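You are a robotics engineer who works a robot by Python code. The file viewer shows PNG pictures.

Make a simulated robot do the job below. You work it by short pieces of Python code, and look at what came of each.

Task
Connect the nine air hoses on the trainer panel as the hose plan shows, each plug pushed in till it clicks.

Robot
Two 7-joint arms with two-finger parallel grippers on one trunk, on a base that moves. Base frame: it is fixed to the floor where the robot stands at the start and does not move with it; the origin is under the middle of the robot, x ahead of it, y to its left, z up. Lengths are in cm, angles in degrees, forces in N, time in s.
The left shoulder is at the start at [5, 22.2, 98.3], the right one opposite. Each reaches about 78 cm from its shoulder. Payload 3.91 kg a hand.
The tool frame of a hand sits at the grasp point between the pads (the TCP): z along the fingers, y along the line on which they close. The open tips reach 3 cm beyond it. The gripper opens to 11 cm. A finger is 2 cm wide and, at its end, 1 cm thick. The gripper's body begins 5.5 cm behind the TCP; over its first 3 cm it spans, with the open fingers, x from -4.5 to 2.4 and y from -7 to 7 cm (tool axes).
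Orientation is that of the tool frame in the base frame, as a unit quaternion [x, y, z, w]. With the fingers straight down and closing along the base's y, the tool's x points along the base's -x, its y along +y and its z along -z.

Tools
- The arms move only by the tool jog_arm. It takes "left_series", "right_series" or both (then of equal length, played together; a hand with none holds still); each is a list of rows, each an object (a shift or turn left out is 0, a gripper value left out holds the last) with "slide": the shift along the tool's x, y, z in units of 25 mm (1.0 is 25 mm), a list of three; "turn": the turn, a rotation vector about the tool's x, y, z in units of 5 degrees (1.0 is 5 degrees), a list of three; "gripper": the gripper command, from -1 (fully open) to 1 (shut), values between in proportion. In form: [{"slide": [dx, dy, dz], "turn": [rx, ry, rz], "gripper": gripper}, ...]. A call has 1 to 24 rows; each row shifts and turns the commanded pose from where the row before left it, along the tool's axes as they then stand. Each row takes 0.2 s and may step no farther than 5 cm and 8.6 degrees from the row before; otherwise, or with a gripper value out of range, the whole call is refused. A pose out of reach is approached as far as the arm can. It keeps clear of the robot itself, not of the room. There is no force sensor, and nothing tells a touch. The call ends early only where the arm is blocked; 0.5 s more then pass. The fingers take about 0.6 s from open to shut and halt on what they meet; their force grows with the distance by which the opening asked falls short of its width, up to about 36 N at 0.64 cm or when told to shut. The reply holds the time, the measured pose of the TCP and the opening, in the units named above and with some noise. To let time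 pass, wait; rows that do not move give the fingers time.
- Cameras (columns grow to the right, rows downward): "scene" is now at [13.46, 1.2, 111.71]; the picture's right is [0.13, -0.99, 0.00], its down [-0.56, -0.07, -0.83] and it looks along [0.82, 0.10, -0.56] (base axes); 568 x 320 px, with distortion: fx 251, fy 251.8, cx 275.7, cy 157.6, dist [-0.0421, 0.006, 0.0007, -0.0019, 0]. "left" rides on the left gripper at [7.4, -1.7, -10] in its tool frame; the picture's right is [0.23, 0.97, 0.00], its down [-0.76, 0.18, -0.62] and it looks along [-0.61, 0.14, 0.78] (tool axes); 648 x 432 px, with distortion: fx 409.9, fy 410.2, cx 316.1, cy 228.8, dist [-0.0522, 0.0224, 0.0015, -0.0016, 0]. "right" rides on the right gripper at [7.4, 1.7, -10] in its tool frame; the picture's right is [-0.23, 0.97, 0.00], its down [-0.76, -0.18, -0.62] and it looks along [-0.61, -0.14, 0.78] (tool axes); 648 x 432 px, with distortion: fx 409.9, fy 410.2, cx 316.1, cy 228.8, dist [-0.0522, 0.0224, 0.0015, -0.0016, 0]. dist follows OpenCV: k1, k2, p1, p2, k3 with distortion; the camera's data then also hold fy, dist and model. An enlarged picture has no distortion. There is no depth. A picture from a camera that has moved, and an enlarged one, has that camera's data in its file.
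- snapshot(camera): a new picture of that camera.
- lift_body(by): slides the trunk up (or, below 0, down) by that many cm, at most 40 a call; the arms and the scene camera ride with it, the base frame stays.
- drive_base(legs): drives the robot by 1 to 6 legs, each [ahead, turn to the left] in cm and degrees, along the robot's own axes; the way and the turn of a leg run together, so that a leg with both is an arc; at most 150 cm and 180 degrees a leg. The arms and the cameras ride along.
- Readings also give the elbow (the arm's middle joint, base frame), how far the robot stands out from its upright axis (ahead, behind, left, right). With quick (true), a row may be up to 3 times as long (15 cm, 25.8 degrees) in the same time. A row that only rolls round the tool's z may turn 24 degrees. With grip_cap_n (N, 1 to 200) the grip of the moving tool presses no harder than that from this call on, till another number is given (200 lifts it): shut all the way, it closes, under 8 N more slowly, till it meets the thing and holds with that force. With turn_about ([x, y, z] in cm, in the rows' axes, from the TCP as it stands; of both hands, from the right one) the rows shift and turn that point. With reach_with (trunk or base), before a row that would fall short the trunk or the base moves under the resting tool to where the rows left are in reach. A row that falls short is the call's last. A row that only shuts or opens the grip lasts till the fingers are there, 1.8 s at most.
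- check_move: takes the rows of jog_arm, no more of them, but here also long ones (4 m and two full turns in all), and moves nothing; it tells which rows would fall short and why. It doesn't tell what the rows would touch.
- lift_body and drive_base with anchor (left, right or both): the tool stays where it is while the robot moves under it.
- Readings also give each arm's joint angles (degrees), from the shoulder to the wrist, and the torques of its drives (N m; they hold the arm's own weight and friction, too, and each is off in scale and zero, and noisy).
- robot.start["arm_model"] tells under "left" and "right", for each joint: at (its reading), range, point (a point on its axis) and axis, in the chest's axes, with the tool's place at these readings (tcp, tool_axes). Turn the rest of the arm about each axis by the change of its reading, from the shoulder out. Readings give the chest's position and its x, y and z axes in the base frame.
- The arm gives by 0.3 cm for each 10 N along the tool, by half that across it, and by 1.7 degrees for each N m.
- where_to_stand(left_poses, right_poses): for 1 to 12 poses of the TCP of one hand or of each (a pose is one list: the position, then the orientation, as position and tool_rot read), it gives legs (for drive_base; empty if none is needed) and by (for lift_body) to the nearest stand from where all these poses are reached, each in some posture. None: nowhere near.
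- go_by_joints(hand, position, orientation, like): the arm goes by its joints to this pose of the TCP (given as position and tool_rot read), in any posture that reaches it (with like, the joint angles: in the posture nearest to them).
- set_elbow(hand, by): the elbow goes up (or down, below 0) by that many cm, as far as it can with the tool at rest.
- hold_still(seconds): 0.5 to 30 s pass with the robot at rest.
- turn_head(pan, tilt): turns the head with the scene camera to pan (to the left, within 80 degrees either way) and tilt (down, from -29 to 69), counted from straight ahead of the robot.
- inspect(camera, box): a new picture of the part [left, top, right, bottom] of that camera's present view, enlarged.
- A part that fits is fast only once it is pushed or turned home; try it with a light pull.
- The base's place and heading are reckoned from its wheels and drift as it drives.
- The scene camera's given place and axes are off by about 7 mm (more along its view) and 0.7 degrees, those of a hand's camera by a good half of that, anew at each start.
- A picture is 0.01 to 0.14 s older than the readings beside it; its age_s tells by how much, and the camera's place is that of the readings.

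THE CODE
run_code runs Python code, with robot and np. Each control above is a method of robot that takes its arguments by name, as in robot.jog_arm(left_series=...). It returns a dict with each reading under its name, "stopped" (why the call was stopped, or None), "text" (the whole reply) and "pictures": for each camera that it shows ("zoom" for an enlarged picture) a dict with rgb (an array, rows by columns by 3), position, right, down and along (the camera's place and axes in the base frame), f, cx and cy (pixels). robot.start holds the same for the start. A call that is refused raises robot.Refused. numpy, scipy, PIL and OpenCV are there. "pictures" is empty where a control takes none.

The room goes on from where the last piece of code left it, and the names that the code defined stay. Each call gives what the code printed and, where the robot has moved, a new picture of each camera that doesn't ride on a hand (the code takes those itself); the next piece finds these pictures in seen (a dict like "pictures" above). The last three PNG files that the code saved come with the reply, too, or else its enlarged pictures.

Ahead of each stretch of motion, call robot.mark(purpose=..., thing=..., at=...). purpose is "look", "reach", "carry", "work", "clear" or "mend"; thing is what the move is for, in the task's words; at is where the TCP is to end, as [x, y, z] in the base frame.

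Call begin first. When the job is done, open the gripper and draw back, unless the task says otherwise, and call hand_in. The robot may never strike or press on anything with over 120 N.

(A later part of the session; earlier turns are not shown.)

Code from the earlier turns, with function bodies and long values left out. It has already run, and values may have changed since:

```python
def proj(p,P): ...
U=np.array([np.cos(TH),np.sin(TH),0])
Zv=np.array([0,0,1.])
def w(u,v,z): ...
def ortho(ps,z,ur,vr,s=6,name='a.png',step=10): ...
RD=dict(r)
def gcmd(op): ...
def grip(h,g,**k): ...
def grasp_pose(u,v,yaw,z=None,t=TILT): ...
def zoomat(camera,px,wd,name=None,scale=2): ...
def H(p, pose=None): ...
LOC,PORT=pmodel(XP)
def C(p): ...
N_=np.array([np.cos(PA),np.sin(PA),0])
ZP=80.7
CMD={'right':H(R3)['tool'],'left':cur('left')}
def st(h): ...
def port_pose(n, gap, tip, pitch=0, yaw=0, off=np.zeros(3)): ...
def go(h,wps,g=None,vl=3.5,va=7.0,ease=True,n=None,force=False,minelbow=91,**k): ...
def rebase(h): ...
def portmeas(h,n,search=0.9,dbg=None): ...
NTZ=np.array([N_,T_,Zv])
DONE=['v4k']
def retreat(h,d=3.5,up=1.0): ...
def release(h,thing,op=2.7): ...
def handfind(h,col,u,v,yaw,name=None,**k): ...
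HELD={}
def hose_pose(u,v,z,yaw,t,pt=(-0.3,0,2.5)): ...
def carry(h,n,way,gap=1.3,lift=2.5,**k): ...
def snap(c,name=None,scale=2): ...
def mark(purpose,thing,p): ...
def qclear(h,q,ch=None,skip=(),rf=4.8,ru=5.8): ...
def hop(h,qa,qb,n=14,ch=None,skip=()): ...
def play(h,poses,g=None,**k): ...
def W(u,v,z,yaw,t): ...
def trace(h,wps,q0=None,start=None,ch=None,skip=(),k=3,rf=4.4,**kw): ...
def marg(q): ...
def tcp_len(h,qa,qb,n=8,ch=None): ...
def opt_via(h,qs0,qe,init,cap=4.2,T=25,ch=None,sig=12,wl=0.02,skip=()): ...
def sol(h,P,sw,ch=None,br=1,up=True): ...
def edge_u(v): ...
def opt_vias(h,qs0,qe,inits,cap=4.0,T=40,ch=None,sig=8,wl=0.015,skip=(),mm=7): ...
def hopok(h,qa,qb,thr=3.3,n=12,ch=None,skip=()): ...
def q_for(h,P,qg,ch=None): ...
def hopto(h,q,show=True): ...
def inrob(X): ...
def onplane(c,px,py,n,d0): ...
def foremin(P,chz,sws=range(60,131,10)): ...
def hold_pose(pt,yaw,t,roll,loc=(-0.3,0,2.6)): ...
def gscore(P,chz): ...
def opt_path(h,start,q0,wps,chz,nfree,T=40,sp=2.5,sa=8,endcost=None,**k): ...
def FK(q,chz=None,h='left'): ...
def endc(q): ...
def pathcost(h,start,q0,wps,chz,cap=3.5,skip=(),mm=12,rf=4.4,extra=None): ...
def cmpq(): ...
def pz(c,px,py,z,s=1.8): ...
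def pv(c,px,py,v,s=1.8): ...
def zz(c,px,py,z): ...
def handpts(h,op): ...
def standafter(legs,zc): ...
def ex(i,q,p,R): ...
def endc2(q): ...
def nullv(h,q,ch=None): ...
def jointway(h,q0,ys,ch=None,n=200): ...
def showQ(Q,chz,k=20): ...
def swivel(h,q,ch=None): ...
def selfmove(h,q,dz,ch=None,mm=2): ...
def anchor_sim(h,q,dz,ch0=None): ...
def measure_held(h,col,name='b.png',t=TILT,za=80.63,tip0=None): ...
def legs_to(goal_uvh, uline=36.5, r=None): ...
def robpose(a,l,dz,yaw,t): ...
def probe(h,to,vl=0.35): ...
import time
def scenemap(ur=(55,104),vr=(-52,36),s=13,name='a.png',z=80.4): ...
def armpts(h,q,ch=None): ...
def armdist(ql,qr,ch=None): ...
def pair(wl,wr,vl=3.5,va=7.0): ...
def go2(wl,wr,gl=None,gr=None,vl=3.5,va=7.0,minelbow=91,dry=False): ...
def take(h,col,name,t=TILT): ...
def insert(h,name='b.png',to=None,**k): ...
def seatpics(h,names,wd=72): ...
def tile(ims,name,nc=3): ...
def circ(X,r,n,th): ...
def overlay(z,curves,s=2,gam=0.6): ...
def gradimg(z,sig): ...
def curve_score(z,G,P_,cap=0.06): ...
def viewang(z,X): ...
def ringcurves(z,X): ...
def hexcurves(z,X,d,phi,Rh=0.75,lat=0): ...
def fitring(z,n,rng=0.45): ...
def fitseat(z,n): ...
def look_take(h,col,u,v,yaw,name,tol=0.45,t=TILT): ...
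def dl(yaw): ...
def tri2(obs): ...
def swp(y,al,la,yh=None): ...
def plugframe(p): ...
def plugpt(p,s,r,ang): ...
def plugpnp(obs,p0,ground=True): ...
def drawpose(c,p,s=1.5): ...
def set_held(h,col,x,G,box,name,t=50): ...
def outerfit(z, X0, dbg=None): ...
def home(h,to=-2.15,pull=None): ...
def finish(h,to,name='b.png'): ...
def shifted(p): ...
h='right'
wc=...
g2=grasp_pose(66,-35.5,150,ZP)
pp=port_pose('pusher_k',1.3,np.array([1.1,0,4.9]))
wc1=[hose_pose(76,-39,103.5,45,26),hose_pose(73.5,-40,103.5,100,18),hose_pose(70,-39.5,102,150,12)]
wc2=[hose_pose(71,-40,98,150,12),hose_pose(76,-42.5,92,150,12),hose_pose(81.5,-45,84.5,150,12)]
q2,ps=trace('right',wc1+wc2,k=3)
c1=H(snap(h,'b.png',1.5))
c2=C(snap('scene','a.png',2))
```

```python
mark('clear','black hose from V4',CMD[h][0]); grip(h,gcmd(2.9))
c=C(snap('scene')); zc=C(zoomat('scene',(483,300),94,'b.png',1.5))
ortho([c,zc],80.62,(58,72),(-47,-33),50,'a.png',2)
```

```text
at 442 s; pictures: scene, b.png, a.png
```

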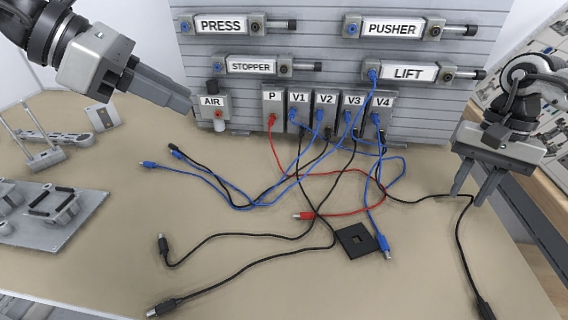

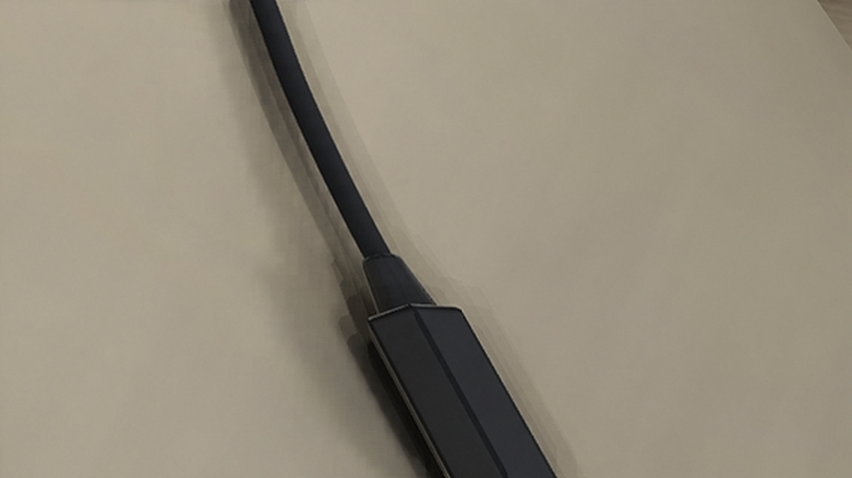

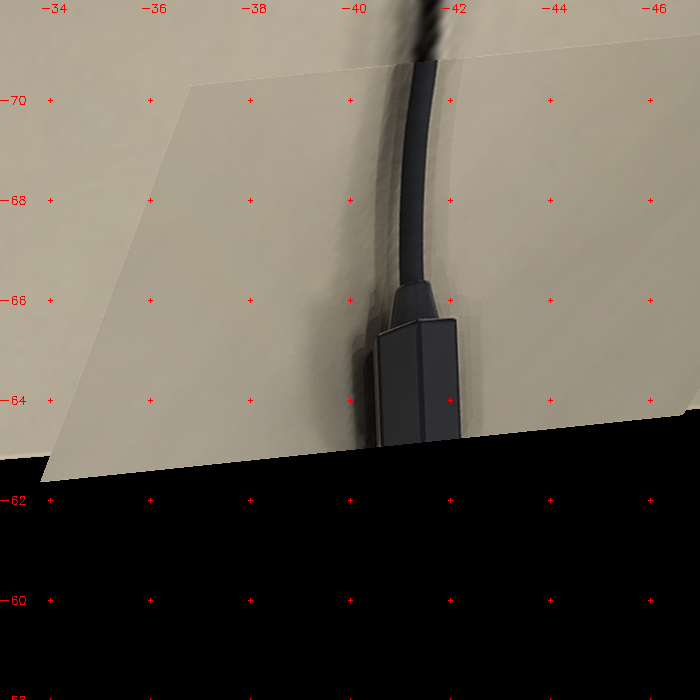

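```python
g2=grasp_pose(64.0,-41.3,182,ZP); pp=port_pose('pusher_k',1.3,np.array([1.1,0,4.9]))
wa=[(CMD[h][0]+2*Zv-1.5*U,CMD[h][1]),W(73,-43,89,170,35),(g2[0]+2.5*Zv,g2[1])]
wb=[g2,(g2[0]+2.5*Zv,g2[1]),W(72,-40,93,145,48),W(78,-39,101,90,50),W(84,-38,107,30,50),(pp[0]-3*N_,pp[1]),pp]
q3,ps=trace('right',wa+wb)
```

```text
2 [ 78. -45.  89.] [  96.   50.  -95.   84.  -69.  103. -124.] e 0.0 m 12 E [ 59. -61. 106.] 5.6 ('hand', 'table')
5 [ 72. -43.  89.] [  93.   50.  -96.   91.  -59.  112. -128.] e 0.0 m 3 E [ 60. -61. 106.] 5.9 ('hand', 'table')
8 [ 66. -41.  83.] [  85.   48. -100.   96.  -59.  111. -132.] e 0.0 m 3 E [ 60. -60. 102.] 0.1 ('hand', 'table')
11 [ 68. -41.  89.] [  91.   52.  -97.   94.  -48.  111. -119.] e 0.0 m 3 E [ 59. -62. 105.] 6.7 ('hand', 'table')
14 [ 72. -40.  93.] [  95.   53.  -95.   88.  -42.  106. -106.] e 0.0 m 9 E [ 58. -62. 106.] 9.8 ('hand', 'pusher')
17 [ 74. -40.  96.] [ 98.  58. -93.  88. -37.  97. -91.] e 0.0 m 18 E [ 56. -63. 107.] 11.1 ('hand', 'pusher')
20 [ 77. -39.  99.] [102.  63. -93.  92. -37.  84. -75.] e 0.0 m 30 E [ 54. -65. 108.] 13.6 ('hand', 'pusher')
23 [ 79. -39. 102.] [107.  68. -93.  99. -42.  70. -55.] e 0.0 m 44 E [ 52. -66. 108.] 14.6 ('hand', 'pusher')
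26 [ 81. -39. 104.] [114.  70. -96. 106. -55.  58. -29.] e 0.0 m 37 E [ 50. -66. 109.] 14.2 ('hand', 'pusher')
29 [ 83. -38. 106.] [ 121.   67. -100.  112.  -75.   53.    5.] e 0.0 m 32 E [ 50. -66. 111.] 13.0 ('hand', 'pusher')
32 [ 85. -38. 108.] [ 127.   59. -104.  112.  -94.   58.   38.] e 0.0 m 32 E [ 53. -64. 114.] 10.2 ('hand', 'pusher')
35 [ 90. -38. 110.] [ 128.   45. -107.  102. -104.   68.   61.] e 0.0 m 40 E [ 57. -59. 118.] 6.1 ('hand', 'pusher')
37 [ 93. -38. 110.] [ 126.   41. -107.   93. -104.   66.   59.] e 0.0 m 40 E [ 59. -57. 118.] 2.6 ('hand', 'pusher')
worst (np.float64(0.1), ('hand', 'table'), 8) maxerr 0.01 n 38
at 442 s; pictures: none, as the robot has not moved
```

```python
mark('reach','black plug from V4',g2[0]); go(h,wa); st(h)
def hoverlook(h,u,v,name='a.png',half=4):
    c=H(snap(h)); zh=H(zoomat(h,proj(c,w(u,v,80.62)),230)); ortho([c,zh],80.62,(u-half,u+half),(v-half,v+half),90,name,1); return zh
zh=hoverlook(h,64,-41.3)
print(handfind(h,'k',64,-41.3,182,'b.png'))
```

```text
right cmd [ 65.94 -41.23  85.24] dev [-0.07 -0.08 -0.07] [-0.2   0.07 -0.01] op 2.88 q [  95.   48. -109.   98.  -53.  109. -133.] tq [14.03, -0.05, 3.82, -0.83, 0.86, 0.74, -0.03] t 445.2
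(array([ 64.14, -41.6 , 179.  ]), 0.796746551990509)
at 445 s; pictures: scene, a.png, b.png
```

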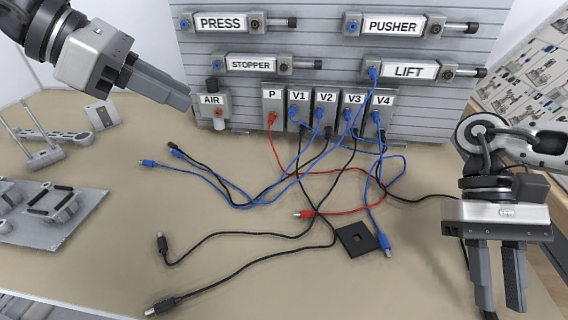

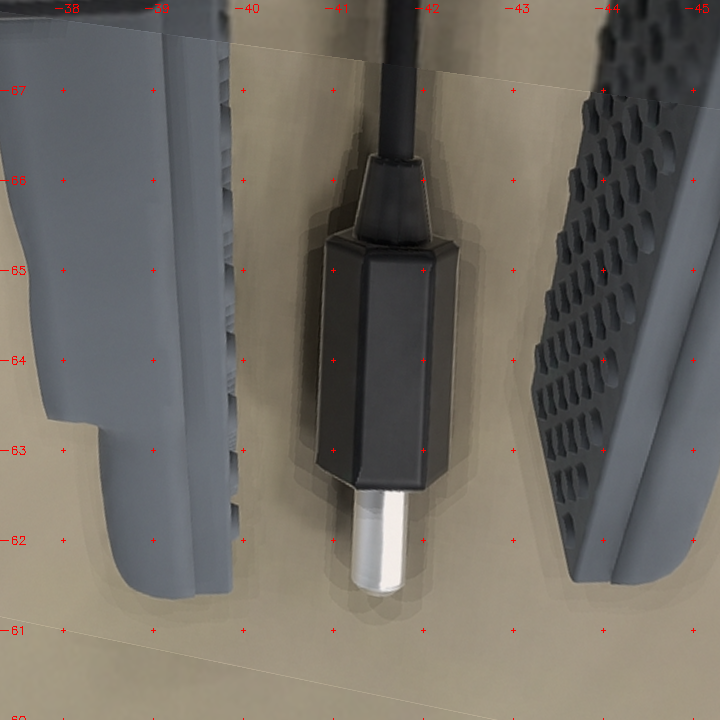

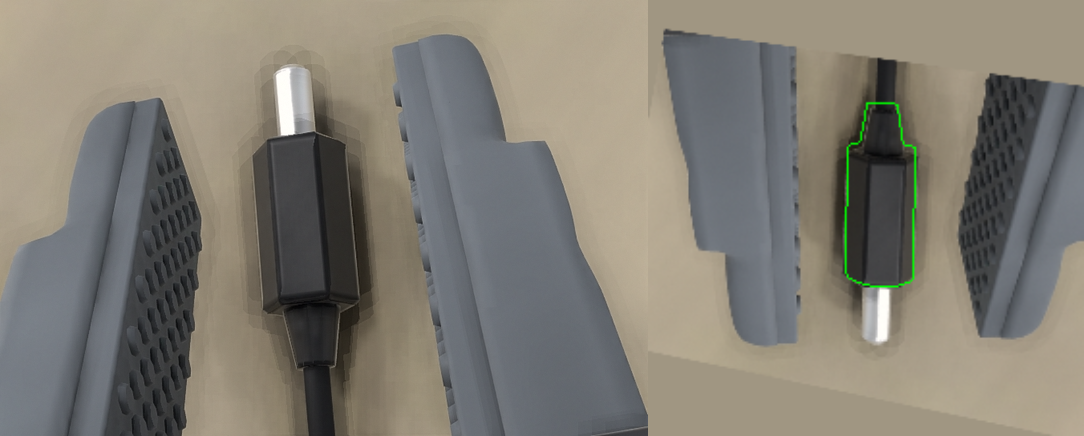

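```python
g2=grasp_pose(64.15,-41.6,178,ZP+0.03); go(h,[g2],vl=1.5); st(h)
print(take(h,'k','black plug from V4')); print(HELD[h]['tip'],HELD[h]['shift'])
```

```text
right cmd [ 66.09 -41.67  82.77] dev [ 0.02  0.06 -0.05] [-0.1  -0.12 -0.01] op 2.9 q [  92.   48. -110.   96.  -54.  106. -133.] tq [13.13, 0.63, 3.64, -0.66, 1.05, 0.14, 0.02] t 446.0
opening 1.34
plug tip [ 0.81 -0.1   6.27] pitch -0.0 yaw 0.2 depth shift 1.56 med res 0.05 outl 1 / 27
prior [1.29 0.02 4.78] z 82.68 82.77
plug tip [1.33 0.02 4.82] pitch -0.0 yaw 0.1 depth shift 0.02 med res 0.07 outl 0 / 27
True
[1.29 0.01 4.91] 0.0236067327743241
at 447 s; pictures: scene, b.png
```

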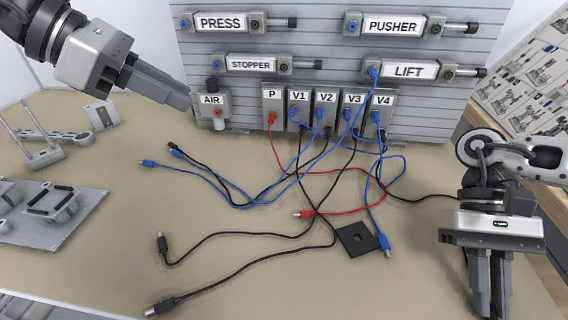

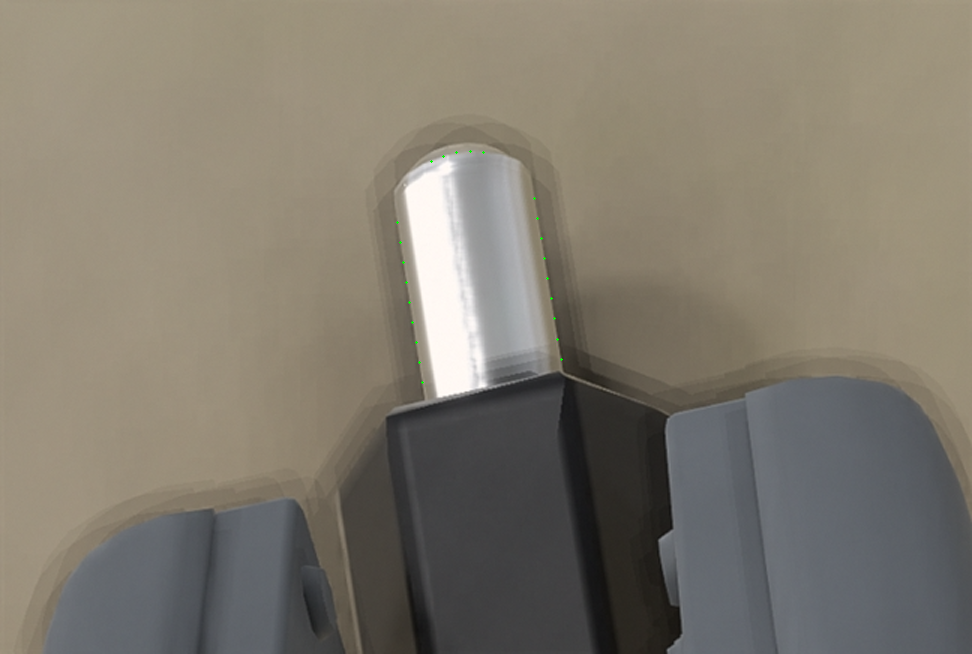

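```python
pp=port_pose('pusher_k',1.3,HELD[h]['tip'])
print(carry(h,'pusher_k',[W(72,-40,93,145,48),W(78,-38,101,90,50),W(84,-36.5,107,30,50),(pp[0]-3*N_,pp[1])]))
```

```text
right cmd [ 93.23 -37.68 109.4 ] dev [0.01 0.16 0.02] [0.26 0.27 0.16] op 1.34 q [ 136.   37. -122.   94.  -97.   56.   61.] tq [15.72, -0.74, 4.02, -4.48, -0.63, -0.59, 0.04] t 453.7
slip px -2 4 score 0.61
pusher_k gap/lat/vert [ 1.24 -0.07  0.1 ] port diff [-0.07  0.17  0.06] rms 0.004 n 90
True
at 454 s; pictures: scene, c.png, a.png
```

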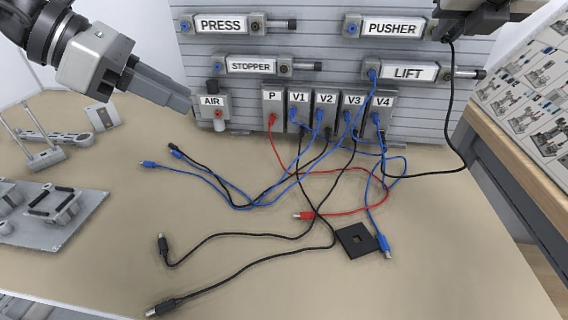

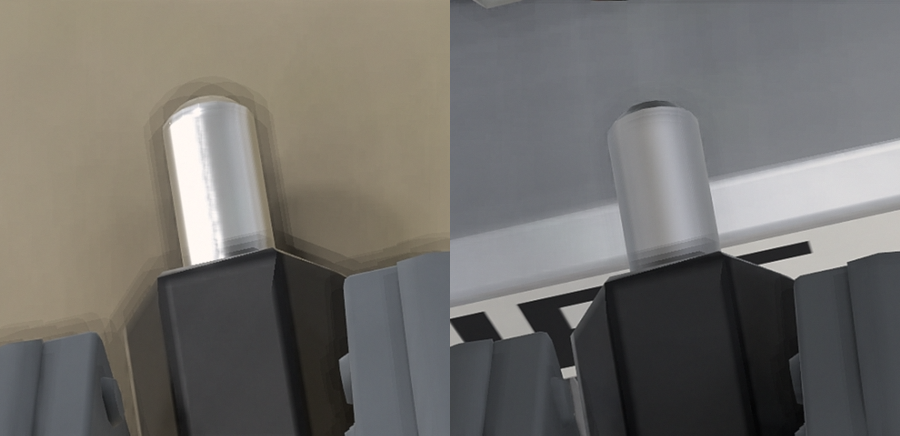

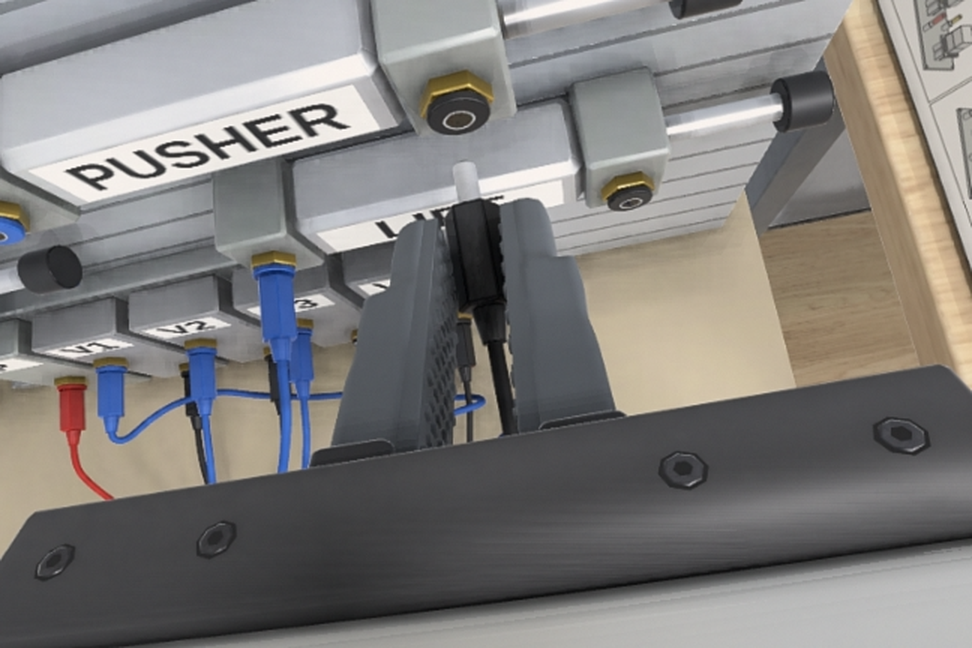

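```python
print(insert(h))
```

```text
enter: gap -0.39 lat 0.00 match 0.98 F [ 4.87 -0.58  0.22]
home: gap -1.275 match 0.96 F [19.85 -0.76  1.83]
pull: gap -1.288 match 0.97 F [-5.54 -2.82  0.01]
SEATED
True
at 457 s; pictures: scene, b.png
```

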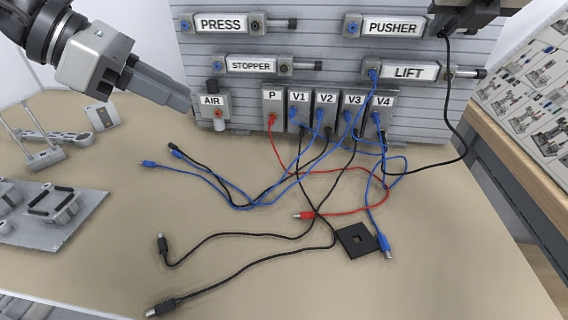

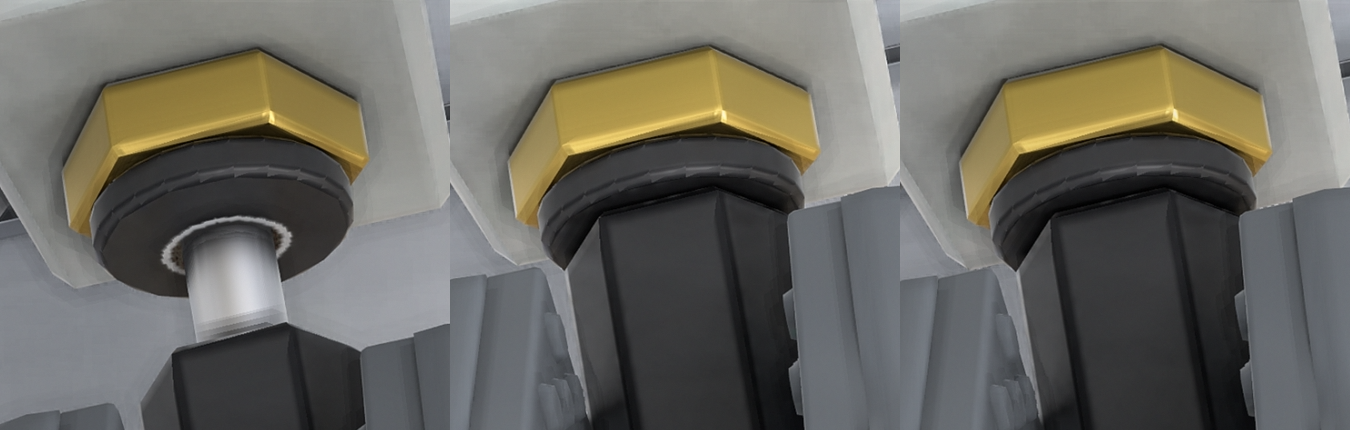

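```python
release(h,'black plug in PUSHER')
o=seatpics(h,['pusher_k'],108); d,phi,sc,im=fitseat(o[0][1],'pusher_k'); print('gap %.3f'%d)
m=portmeas(h,'lift_k'); print('lift_k',NTZ@(m['X']-PORT['lift_k']),m['f']['rms'])
scenemap((56,104),(-52,14),17,'a.png')
zoomat('scene',(370,180),130,'b.png',2)
```

```text
gap 0.074
lift_k [-0.    0.18 -0.02] 0.0045263823072264064
at 458 s; pictures: scene, a.png, b.png
```

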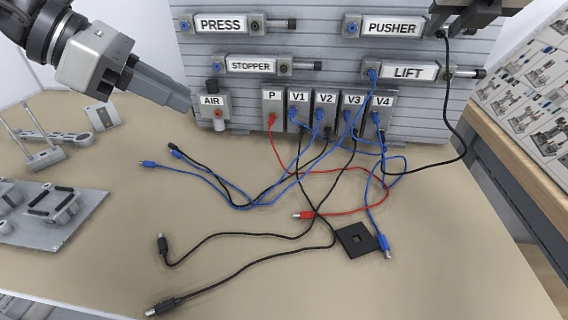

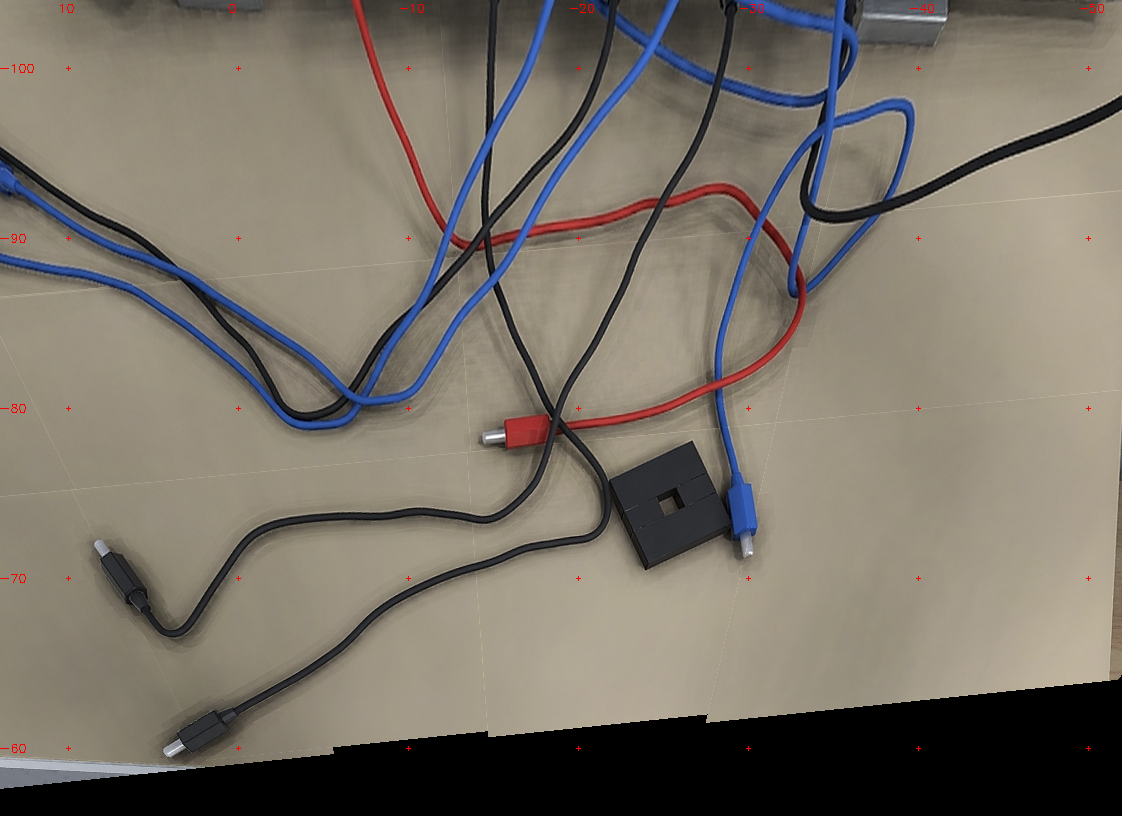

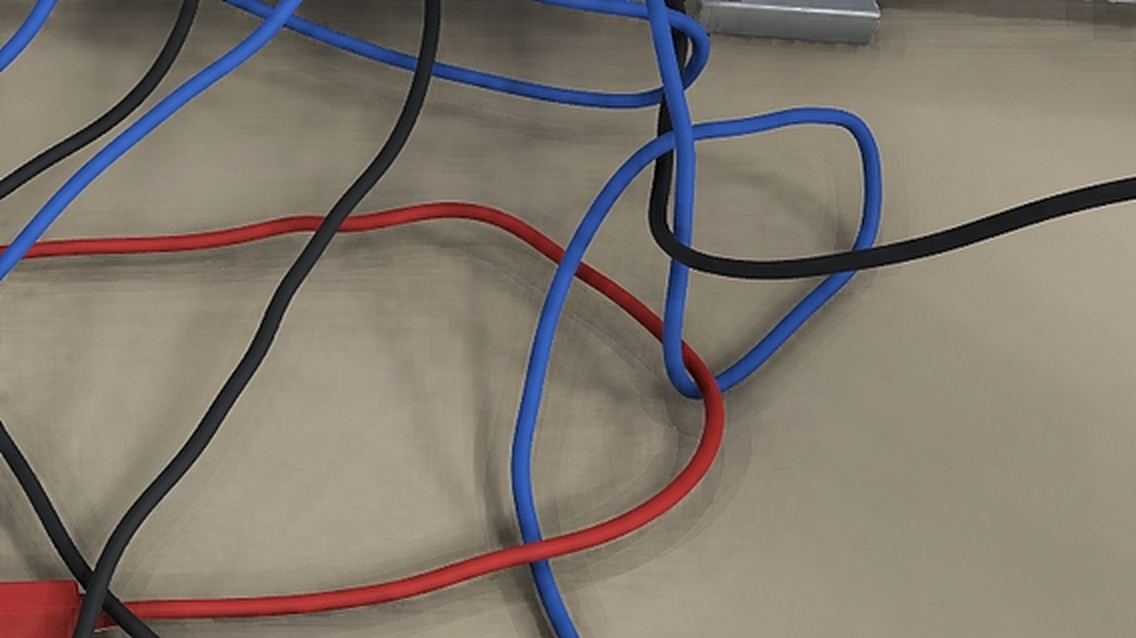

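```python
rebase(h)
gR=hose_pose(80.2,-24.8,80.55,105,8,pt=(0,0,2.6))
wa=[retreat(h),W(85,-36,112,10,45),W(80,-29,102,60,25),W(80,-25.5,91,100,10),(gR[0]+2.5*Zv,gR[1])]
wb=[gR,hose_pose(80.3,-28.5,82,110,8),hose_pose(79.5,-32,85,135,8),hose_pose(78,-36,85,180,8),hose_pose(78.5,-38.5,82,210,8)]
q3,ps=trace('right',wa+wb)
```

```text
2 [ 88. -37. 112.] [ 143.   42. -119.  100.  -87.   61.   52.] e 0.0 m 27 E [ 54. -58. 122.] 8.1 ('hand', 'pusher')
5 [ 83. -35. 110.] [ 143.   49. -115.  108.  -76.   62.   33.] e 0.0 m 27 E [ 52. -61. 121.] 13.3 ('hand', 'pusher')
8 [ 81. -32. 106.] [ 136.   48. -112.  108.  -67.   63.   13.] e 0.0 m 33 E [ 54. -60. 119.] 15.4 ('hand', 'pusher')
11 [ 80. -29. 102.] [ 127.   43. -110.  103.  -60.   66.   -7.] e 0.0 m 36 E [ 58. -58. 118.] 14.1 ('hand', 'pusher')
14 [ 80. -27.  97.] [ 121.   36. -110.   99.  -60.   69.  -25.] e 0.0 m 37 E [ 61. -56. 117.] 13.8 ('hand', 'pusher')
17 [ 80. -26.  91.] [ 113.   29. -111.   95.  -63.   72.  -42.] e 0.0 m 35 E [ 64. -52. 114.] 8.2 ('hand', 'table')
20 [ 80. -27.  84.] [ 106.   28. -115.   94.  -70.   67.  -51.] e 0.0 m 31 E [ 65. -52. 111.] 0.7 ('hand', 'table')
23 [ 80. -31.  87.] [ 109.   35. -113.   96.  -68.   75.  -74.] e 0.0 m 34 E [ 63. -55. 112.] 4.0 ('hand', 'table')
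26 [ 79. -33.  88.] [ 108.   38. -112.   96.  -68.   80.  -96.] e 0.0 m 35 E [ 63. -56. 111.] 4.5 ('hand', 'table')
29 [ 78. -35.  88.] [ 108.   40. -111.   97.  -70.   83. -116.] e 0.0 m 31 E [ 62. -57. 111.] 4.5 ('hand', 'table')
32 [ 78. -37.  87.] [ 107.   41. -110.   98.  -73.   85. -137.] e 0.0 m 29 E [ 62. -58. 111.] 4.1 ('hand', 'table')
35 [ 78. -38.  85.] [ 105.   42. -111.   98.  -77.   85. -156.] e 0.0 m 15 E [ 62. -58. 110.] 1.8 ('hand', 'table')
36 [ 79. -38.  85.] [ 104.   42. -111.   98.  -78.   85. -159.] e 0.0 m 13 E [ 62. -58. 109.] 1.5 ('hand', 'table')
worst (np.float64(0.7), ('hand', 'table'), 20) maxerr 0.02 n 37
at 458 s; pictures: none, as the robot has not moved
```

```python
mark('reach','red hose, its tail',gR[0])
go(h,wa,g=lambda n:[gcmd(2.7)]*5+[gcmd(1.8)]*(n-5)); st(h)
c=H(snap(h,'b.png',1.5)); zh=H(zoomat(h,proj(c,w(80.2,-24.8,80.5)),300))
ortho([c,zh],80.5,(73,87),(-32,-16),50,'a.png',2)
```

```text
right cmd [ 80.29 -25.15  85.62] dev [ 0.15 -0.09 -0.16] [-0.02  0.35  0.04] op 1.83 q [ 107.   26. -113.   93.  -69.   68.  -46.] tq [16.45, 0.73, 4.14, -2.02, 0.22, -0.3, 0.08] t 462.7
at 463 s; pictures: scene, b.png, a.png
```

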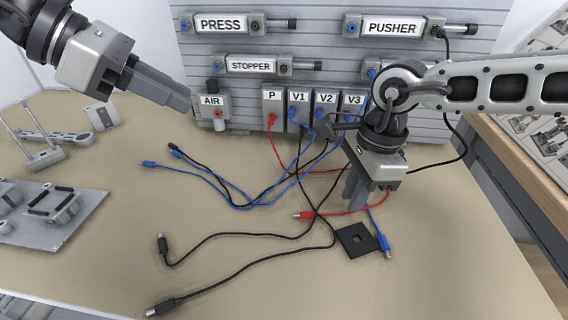

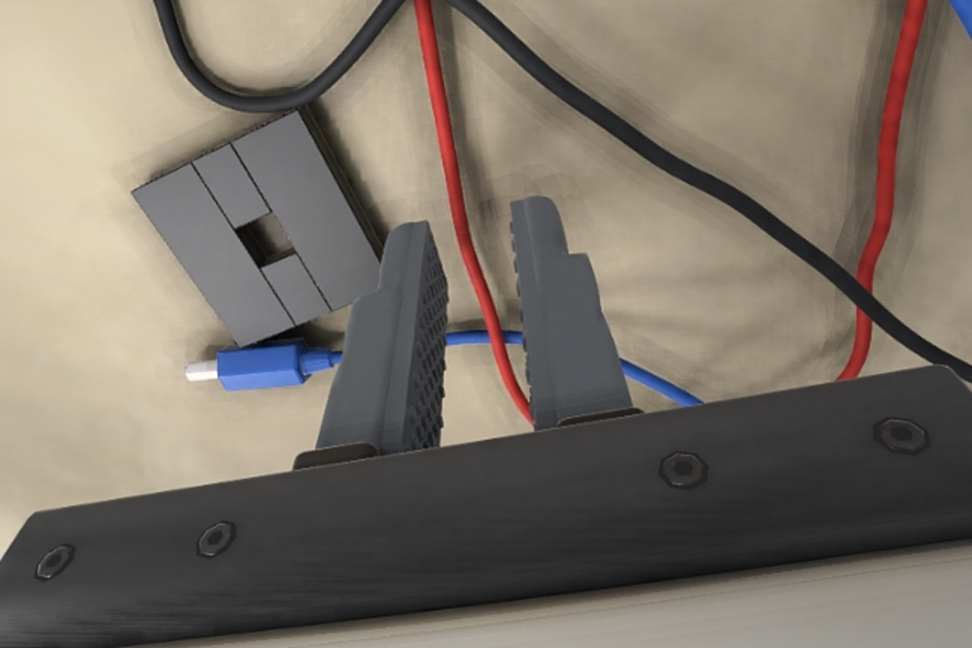

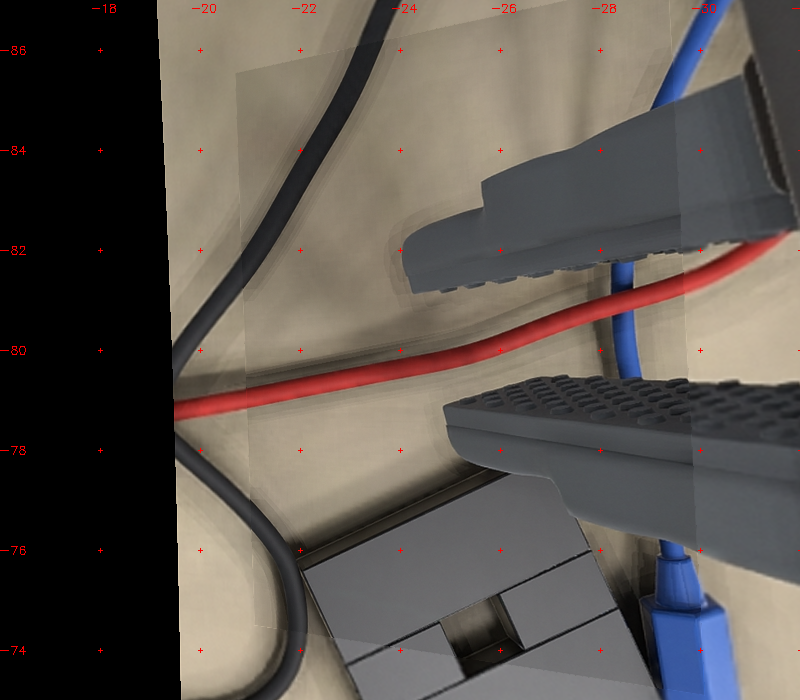

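```python
print(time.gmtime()[3:5], DONE); h='right'; st(h)
gR=hose_pose(79.95,-24.8,80.62,102,8,pt=(0,0,2.6))
go(h,[gR],vl=1.5); grip(h,1); print('opening',RD[h+'_opening'])
if 0.1<RD[h+'_opening']<0.7:
    mark('work','red hose, laying its tail out straight',hose_pose(78.5,-38,82,200,8)[0])
    go(h,[hose_pose(80.6,-28.5,81.8,105,8,pt=(0,0,2.6)),hose_pose(80.3,-33,84.5,120,8,pt=(0,0,2.6))],vl=1.8); st(h)
zoomat('scene',(350,205),170,'a.png',2); snap(h,'b.png',1.5)
```

```text
(13, 25) ['v4k', 'v1b', 'v4b', 'p', 'v1k', 'v2k', 'v2b', 'v3k', 'v3b', 'lift_b', 'pusher_k']
right cmd [ 80.29 -25.15  85.62] dev [ 0.15 -0.09 -0.16] [-0.02  0.35  0.04] op 1.83 q [ 107.   26. -113.   93.  -69.   68.  -46.] tq [16.45, 0.73, 4.14, -2.02, 0.22, -0.3, 0.08] t 462.7
opening 0.28
right cmd [ 80.48 -33.31  87.07] dev [0.05 0.13 0.06] [-0.44  0.09  0.04] op 0.28 q [ 109.   38. -113.   95.  -68.   74.  -70.] tq [16.67, -0.18, 4.37, -2.23, 0.44, 0.05, 0.09] t 465.8
at 466 s; pictures: scene, a.png, b.png
```

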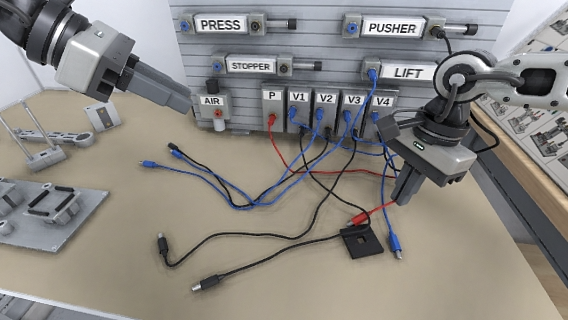

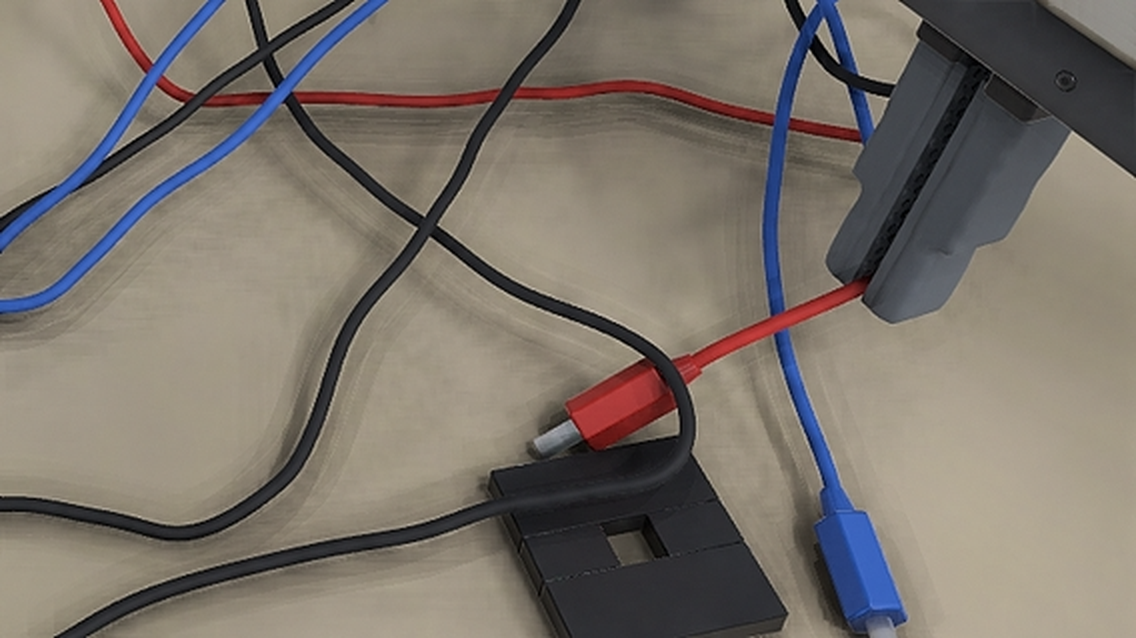

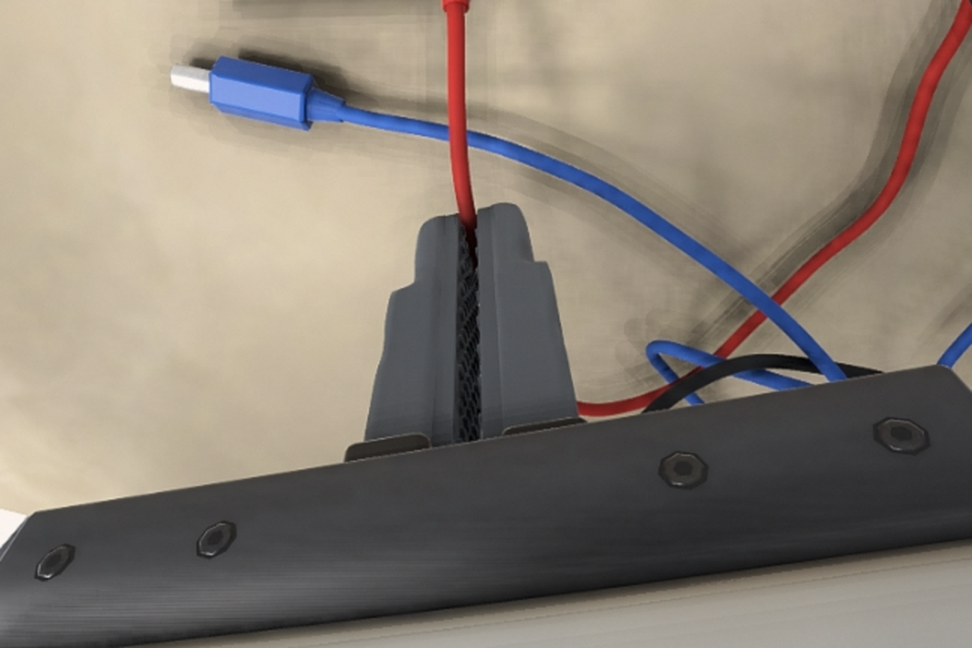

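```python
PT=(0,0,2.6)
go(h,[hose_pose(80.3,-33,90.5,120,-8,pt=PT)],vl=1.8); st(h)
zoomat('scene',(360,205),170,'a.png',2); snap(h,'b.png',1.5)
```

```text
right cmd [ 80.12 -32.69  93.07] dev [ 0.33  0.17 -0.23] [0.02 0.35 0.18] op 0.28 q [ 120.   32. -115.   99.  -73.   82.  -61.] tq [15.63, -0.13, 4.07, -2.89, -0.08, 0.05, 0.09] t 467.3
at 468 s; pictures: scene, a.png, b.png
```

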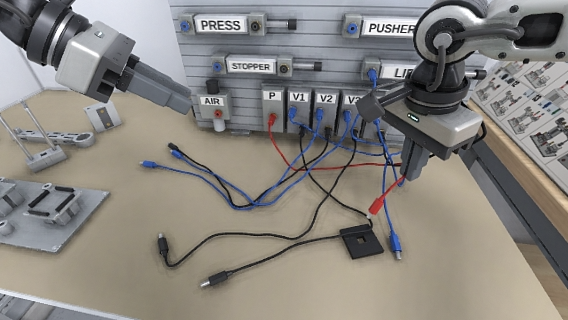

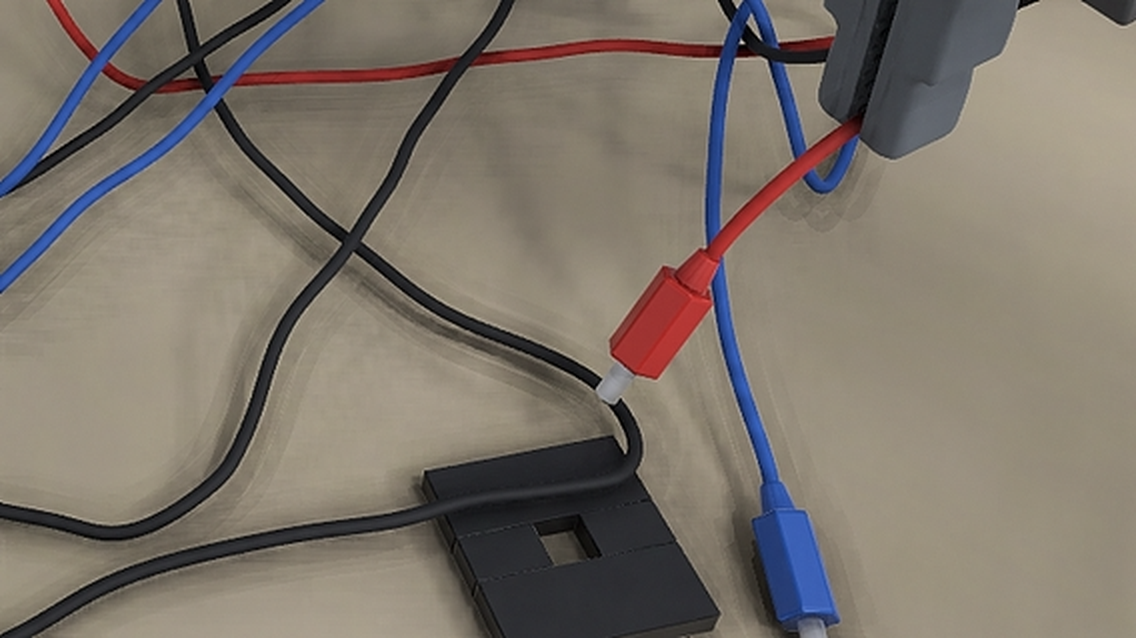

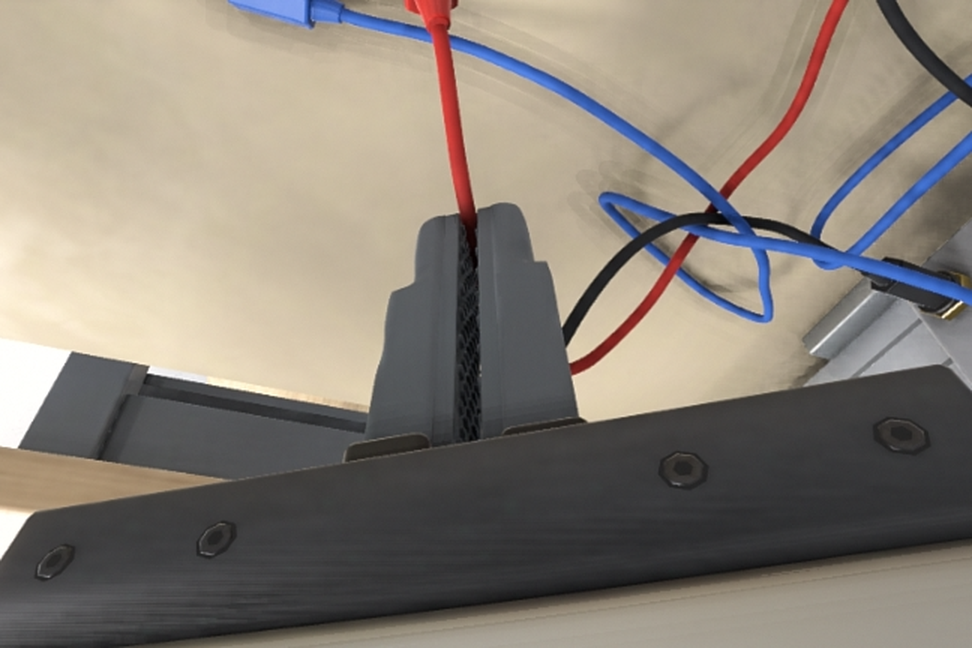

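```python
wb=[hose_pose(78.5,-37,90.5,160,-2,pt=PT),hose_pose(77.5,-40,88.5,205,6,pt=PT),hose_pose(79.5,-40,84.5,207,10,pt=PT),hose_pose(80.5,-39.5,82,207,12,pt=PT)]
q3,ps=trace(h,wb,k=4)
go(h,wb,vl=2.5); st(h)
zoomat('scene',(385,200),190,'a.png',2); snap(h,'b.png',1.5)
```

```text
3 [ 79. -35.  93.] [ 119.   40. -113.  103.  -74.   83.  -88.] e 0.0 m 32 E [ 60. -57. 115.] 10.1 ('hand', 'table')
7 [ 78. -38.  93.] [ 117.   46. -111.  103.  -72.   85. -119.] e 0.0 m 29 E [ 59. -59. 114.] 10.0 ('hand', 'table')
11 [ 78. -40.  92.] [ 114.   47. -110.  101.  -72.   89. -149.] e 0.0 m 22 E [ 59. -60. 113.] 8.6 ('hand', 'table')
15 [ 81. -39.  85.] [ 104.   37. -113.   87.  -74.   87. -163.] e 0.0 m 9 E [ 63. -56. 110.] 1.5 ('hand', 'table')
worst (np.float64(1.5), ('hand', 'table'), 15) maxerr 0.01 n 16
right cmd [ 80.98 -39.25  84.54] dev [-0.11 -0.06  0.01] [ 0.17 -0.23  0.18] op 0.28 q [ 104.   38. -113.   88.  -74.   87. -162.] tq [17.55, 0.26, 4.15, -1.59, 0.25, 0.25, 0.08] t 471.5
at 472 s; pictures: scene, a.png, b.png
```

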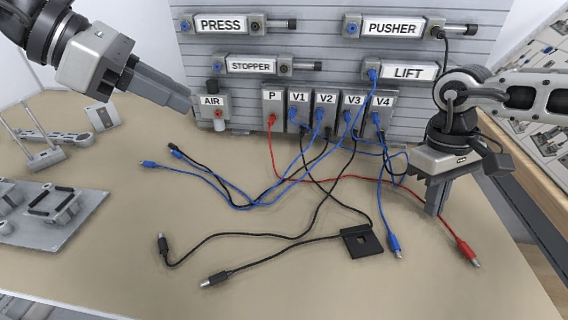

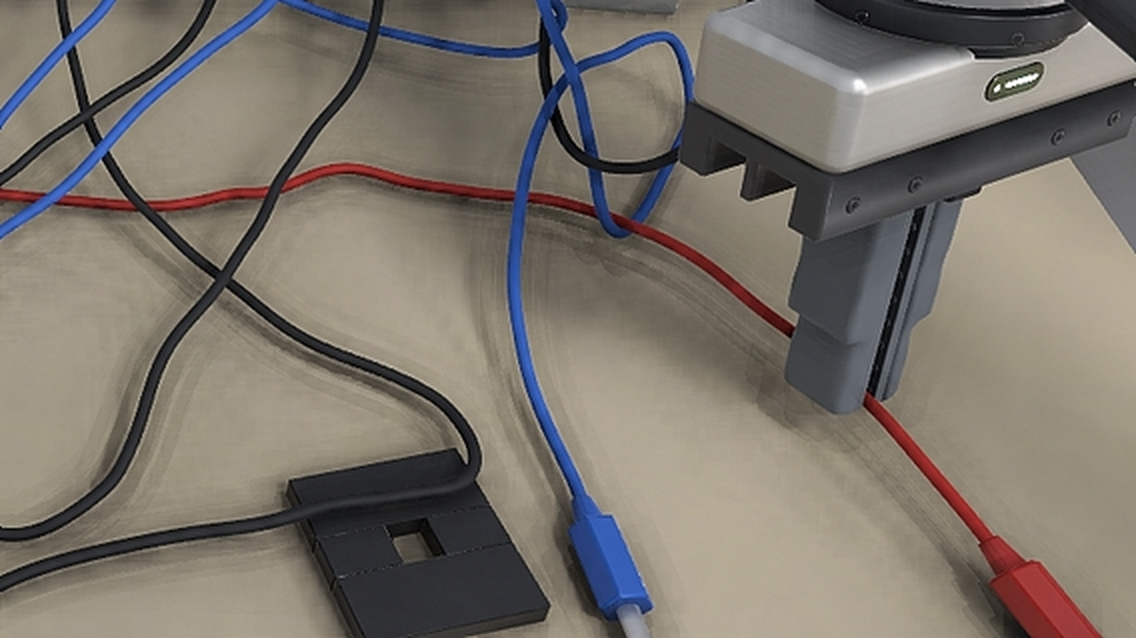

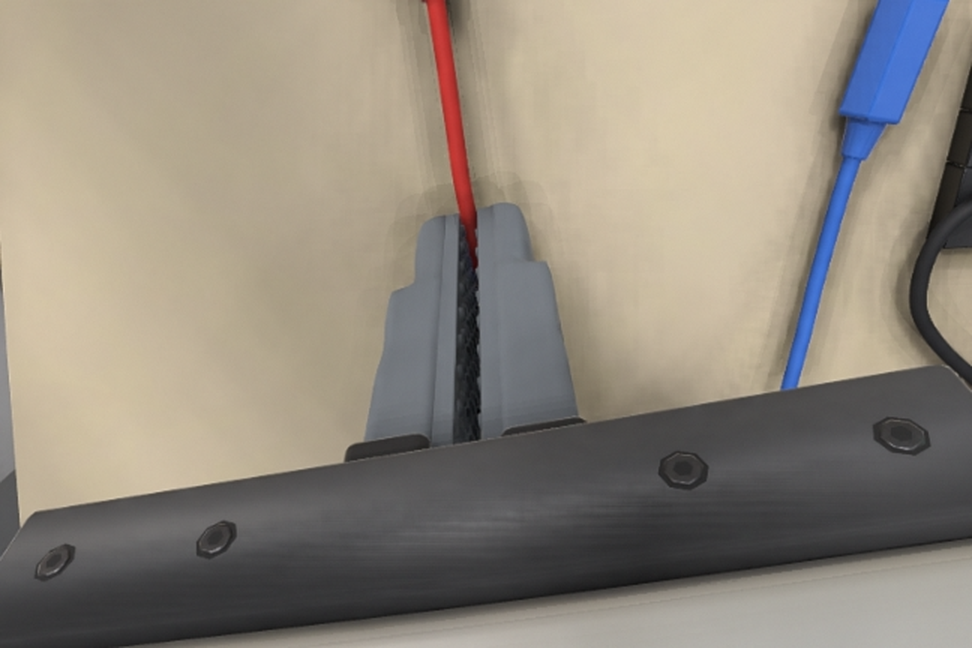

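```python
pw=W(72,-41,94,188,35)
mark('clear','red hose, its tail',pw[0]); grip(h,gcmd(2.6))
go(h,[(CMD[h][0]+3*Zv-1*U,CMD[h][1]),pw],g=gcmd(2.9)); st(h)
scenemap((58,104),(-48,24),15,'a.png')
zoomat('scene',(285,160),130,'b.png',2)
```

```text
right cmd [ 72. -41.  94.] dev [ 0.04 -0.16  0.07] [-0.34 -0.45 -0.2 ] op 2.85 q [ 113.   42. -113.   92.  -52.  110. -142.] tq [14.64, -0.59, 3.85, -2.42, 0.67, 0.6, -0.03] t 474.1
at 474 s; pictures: scene, a.png, b.png
```

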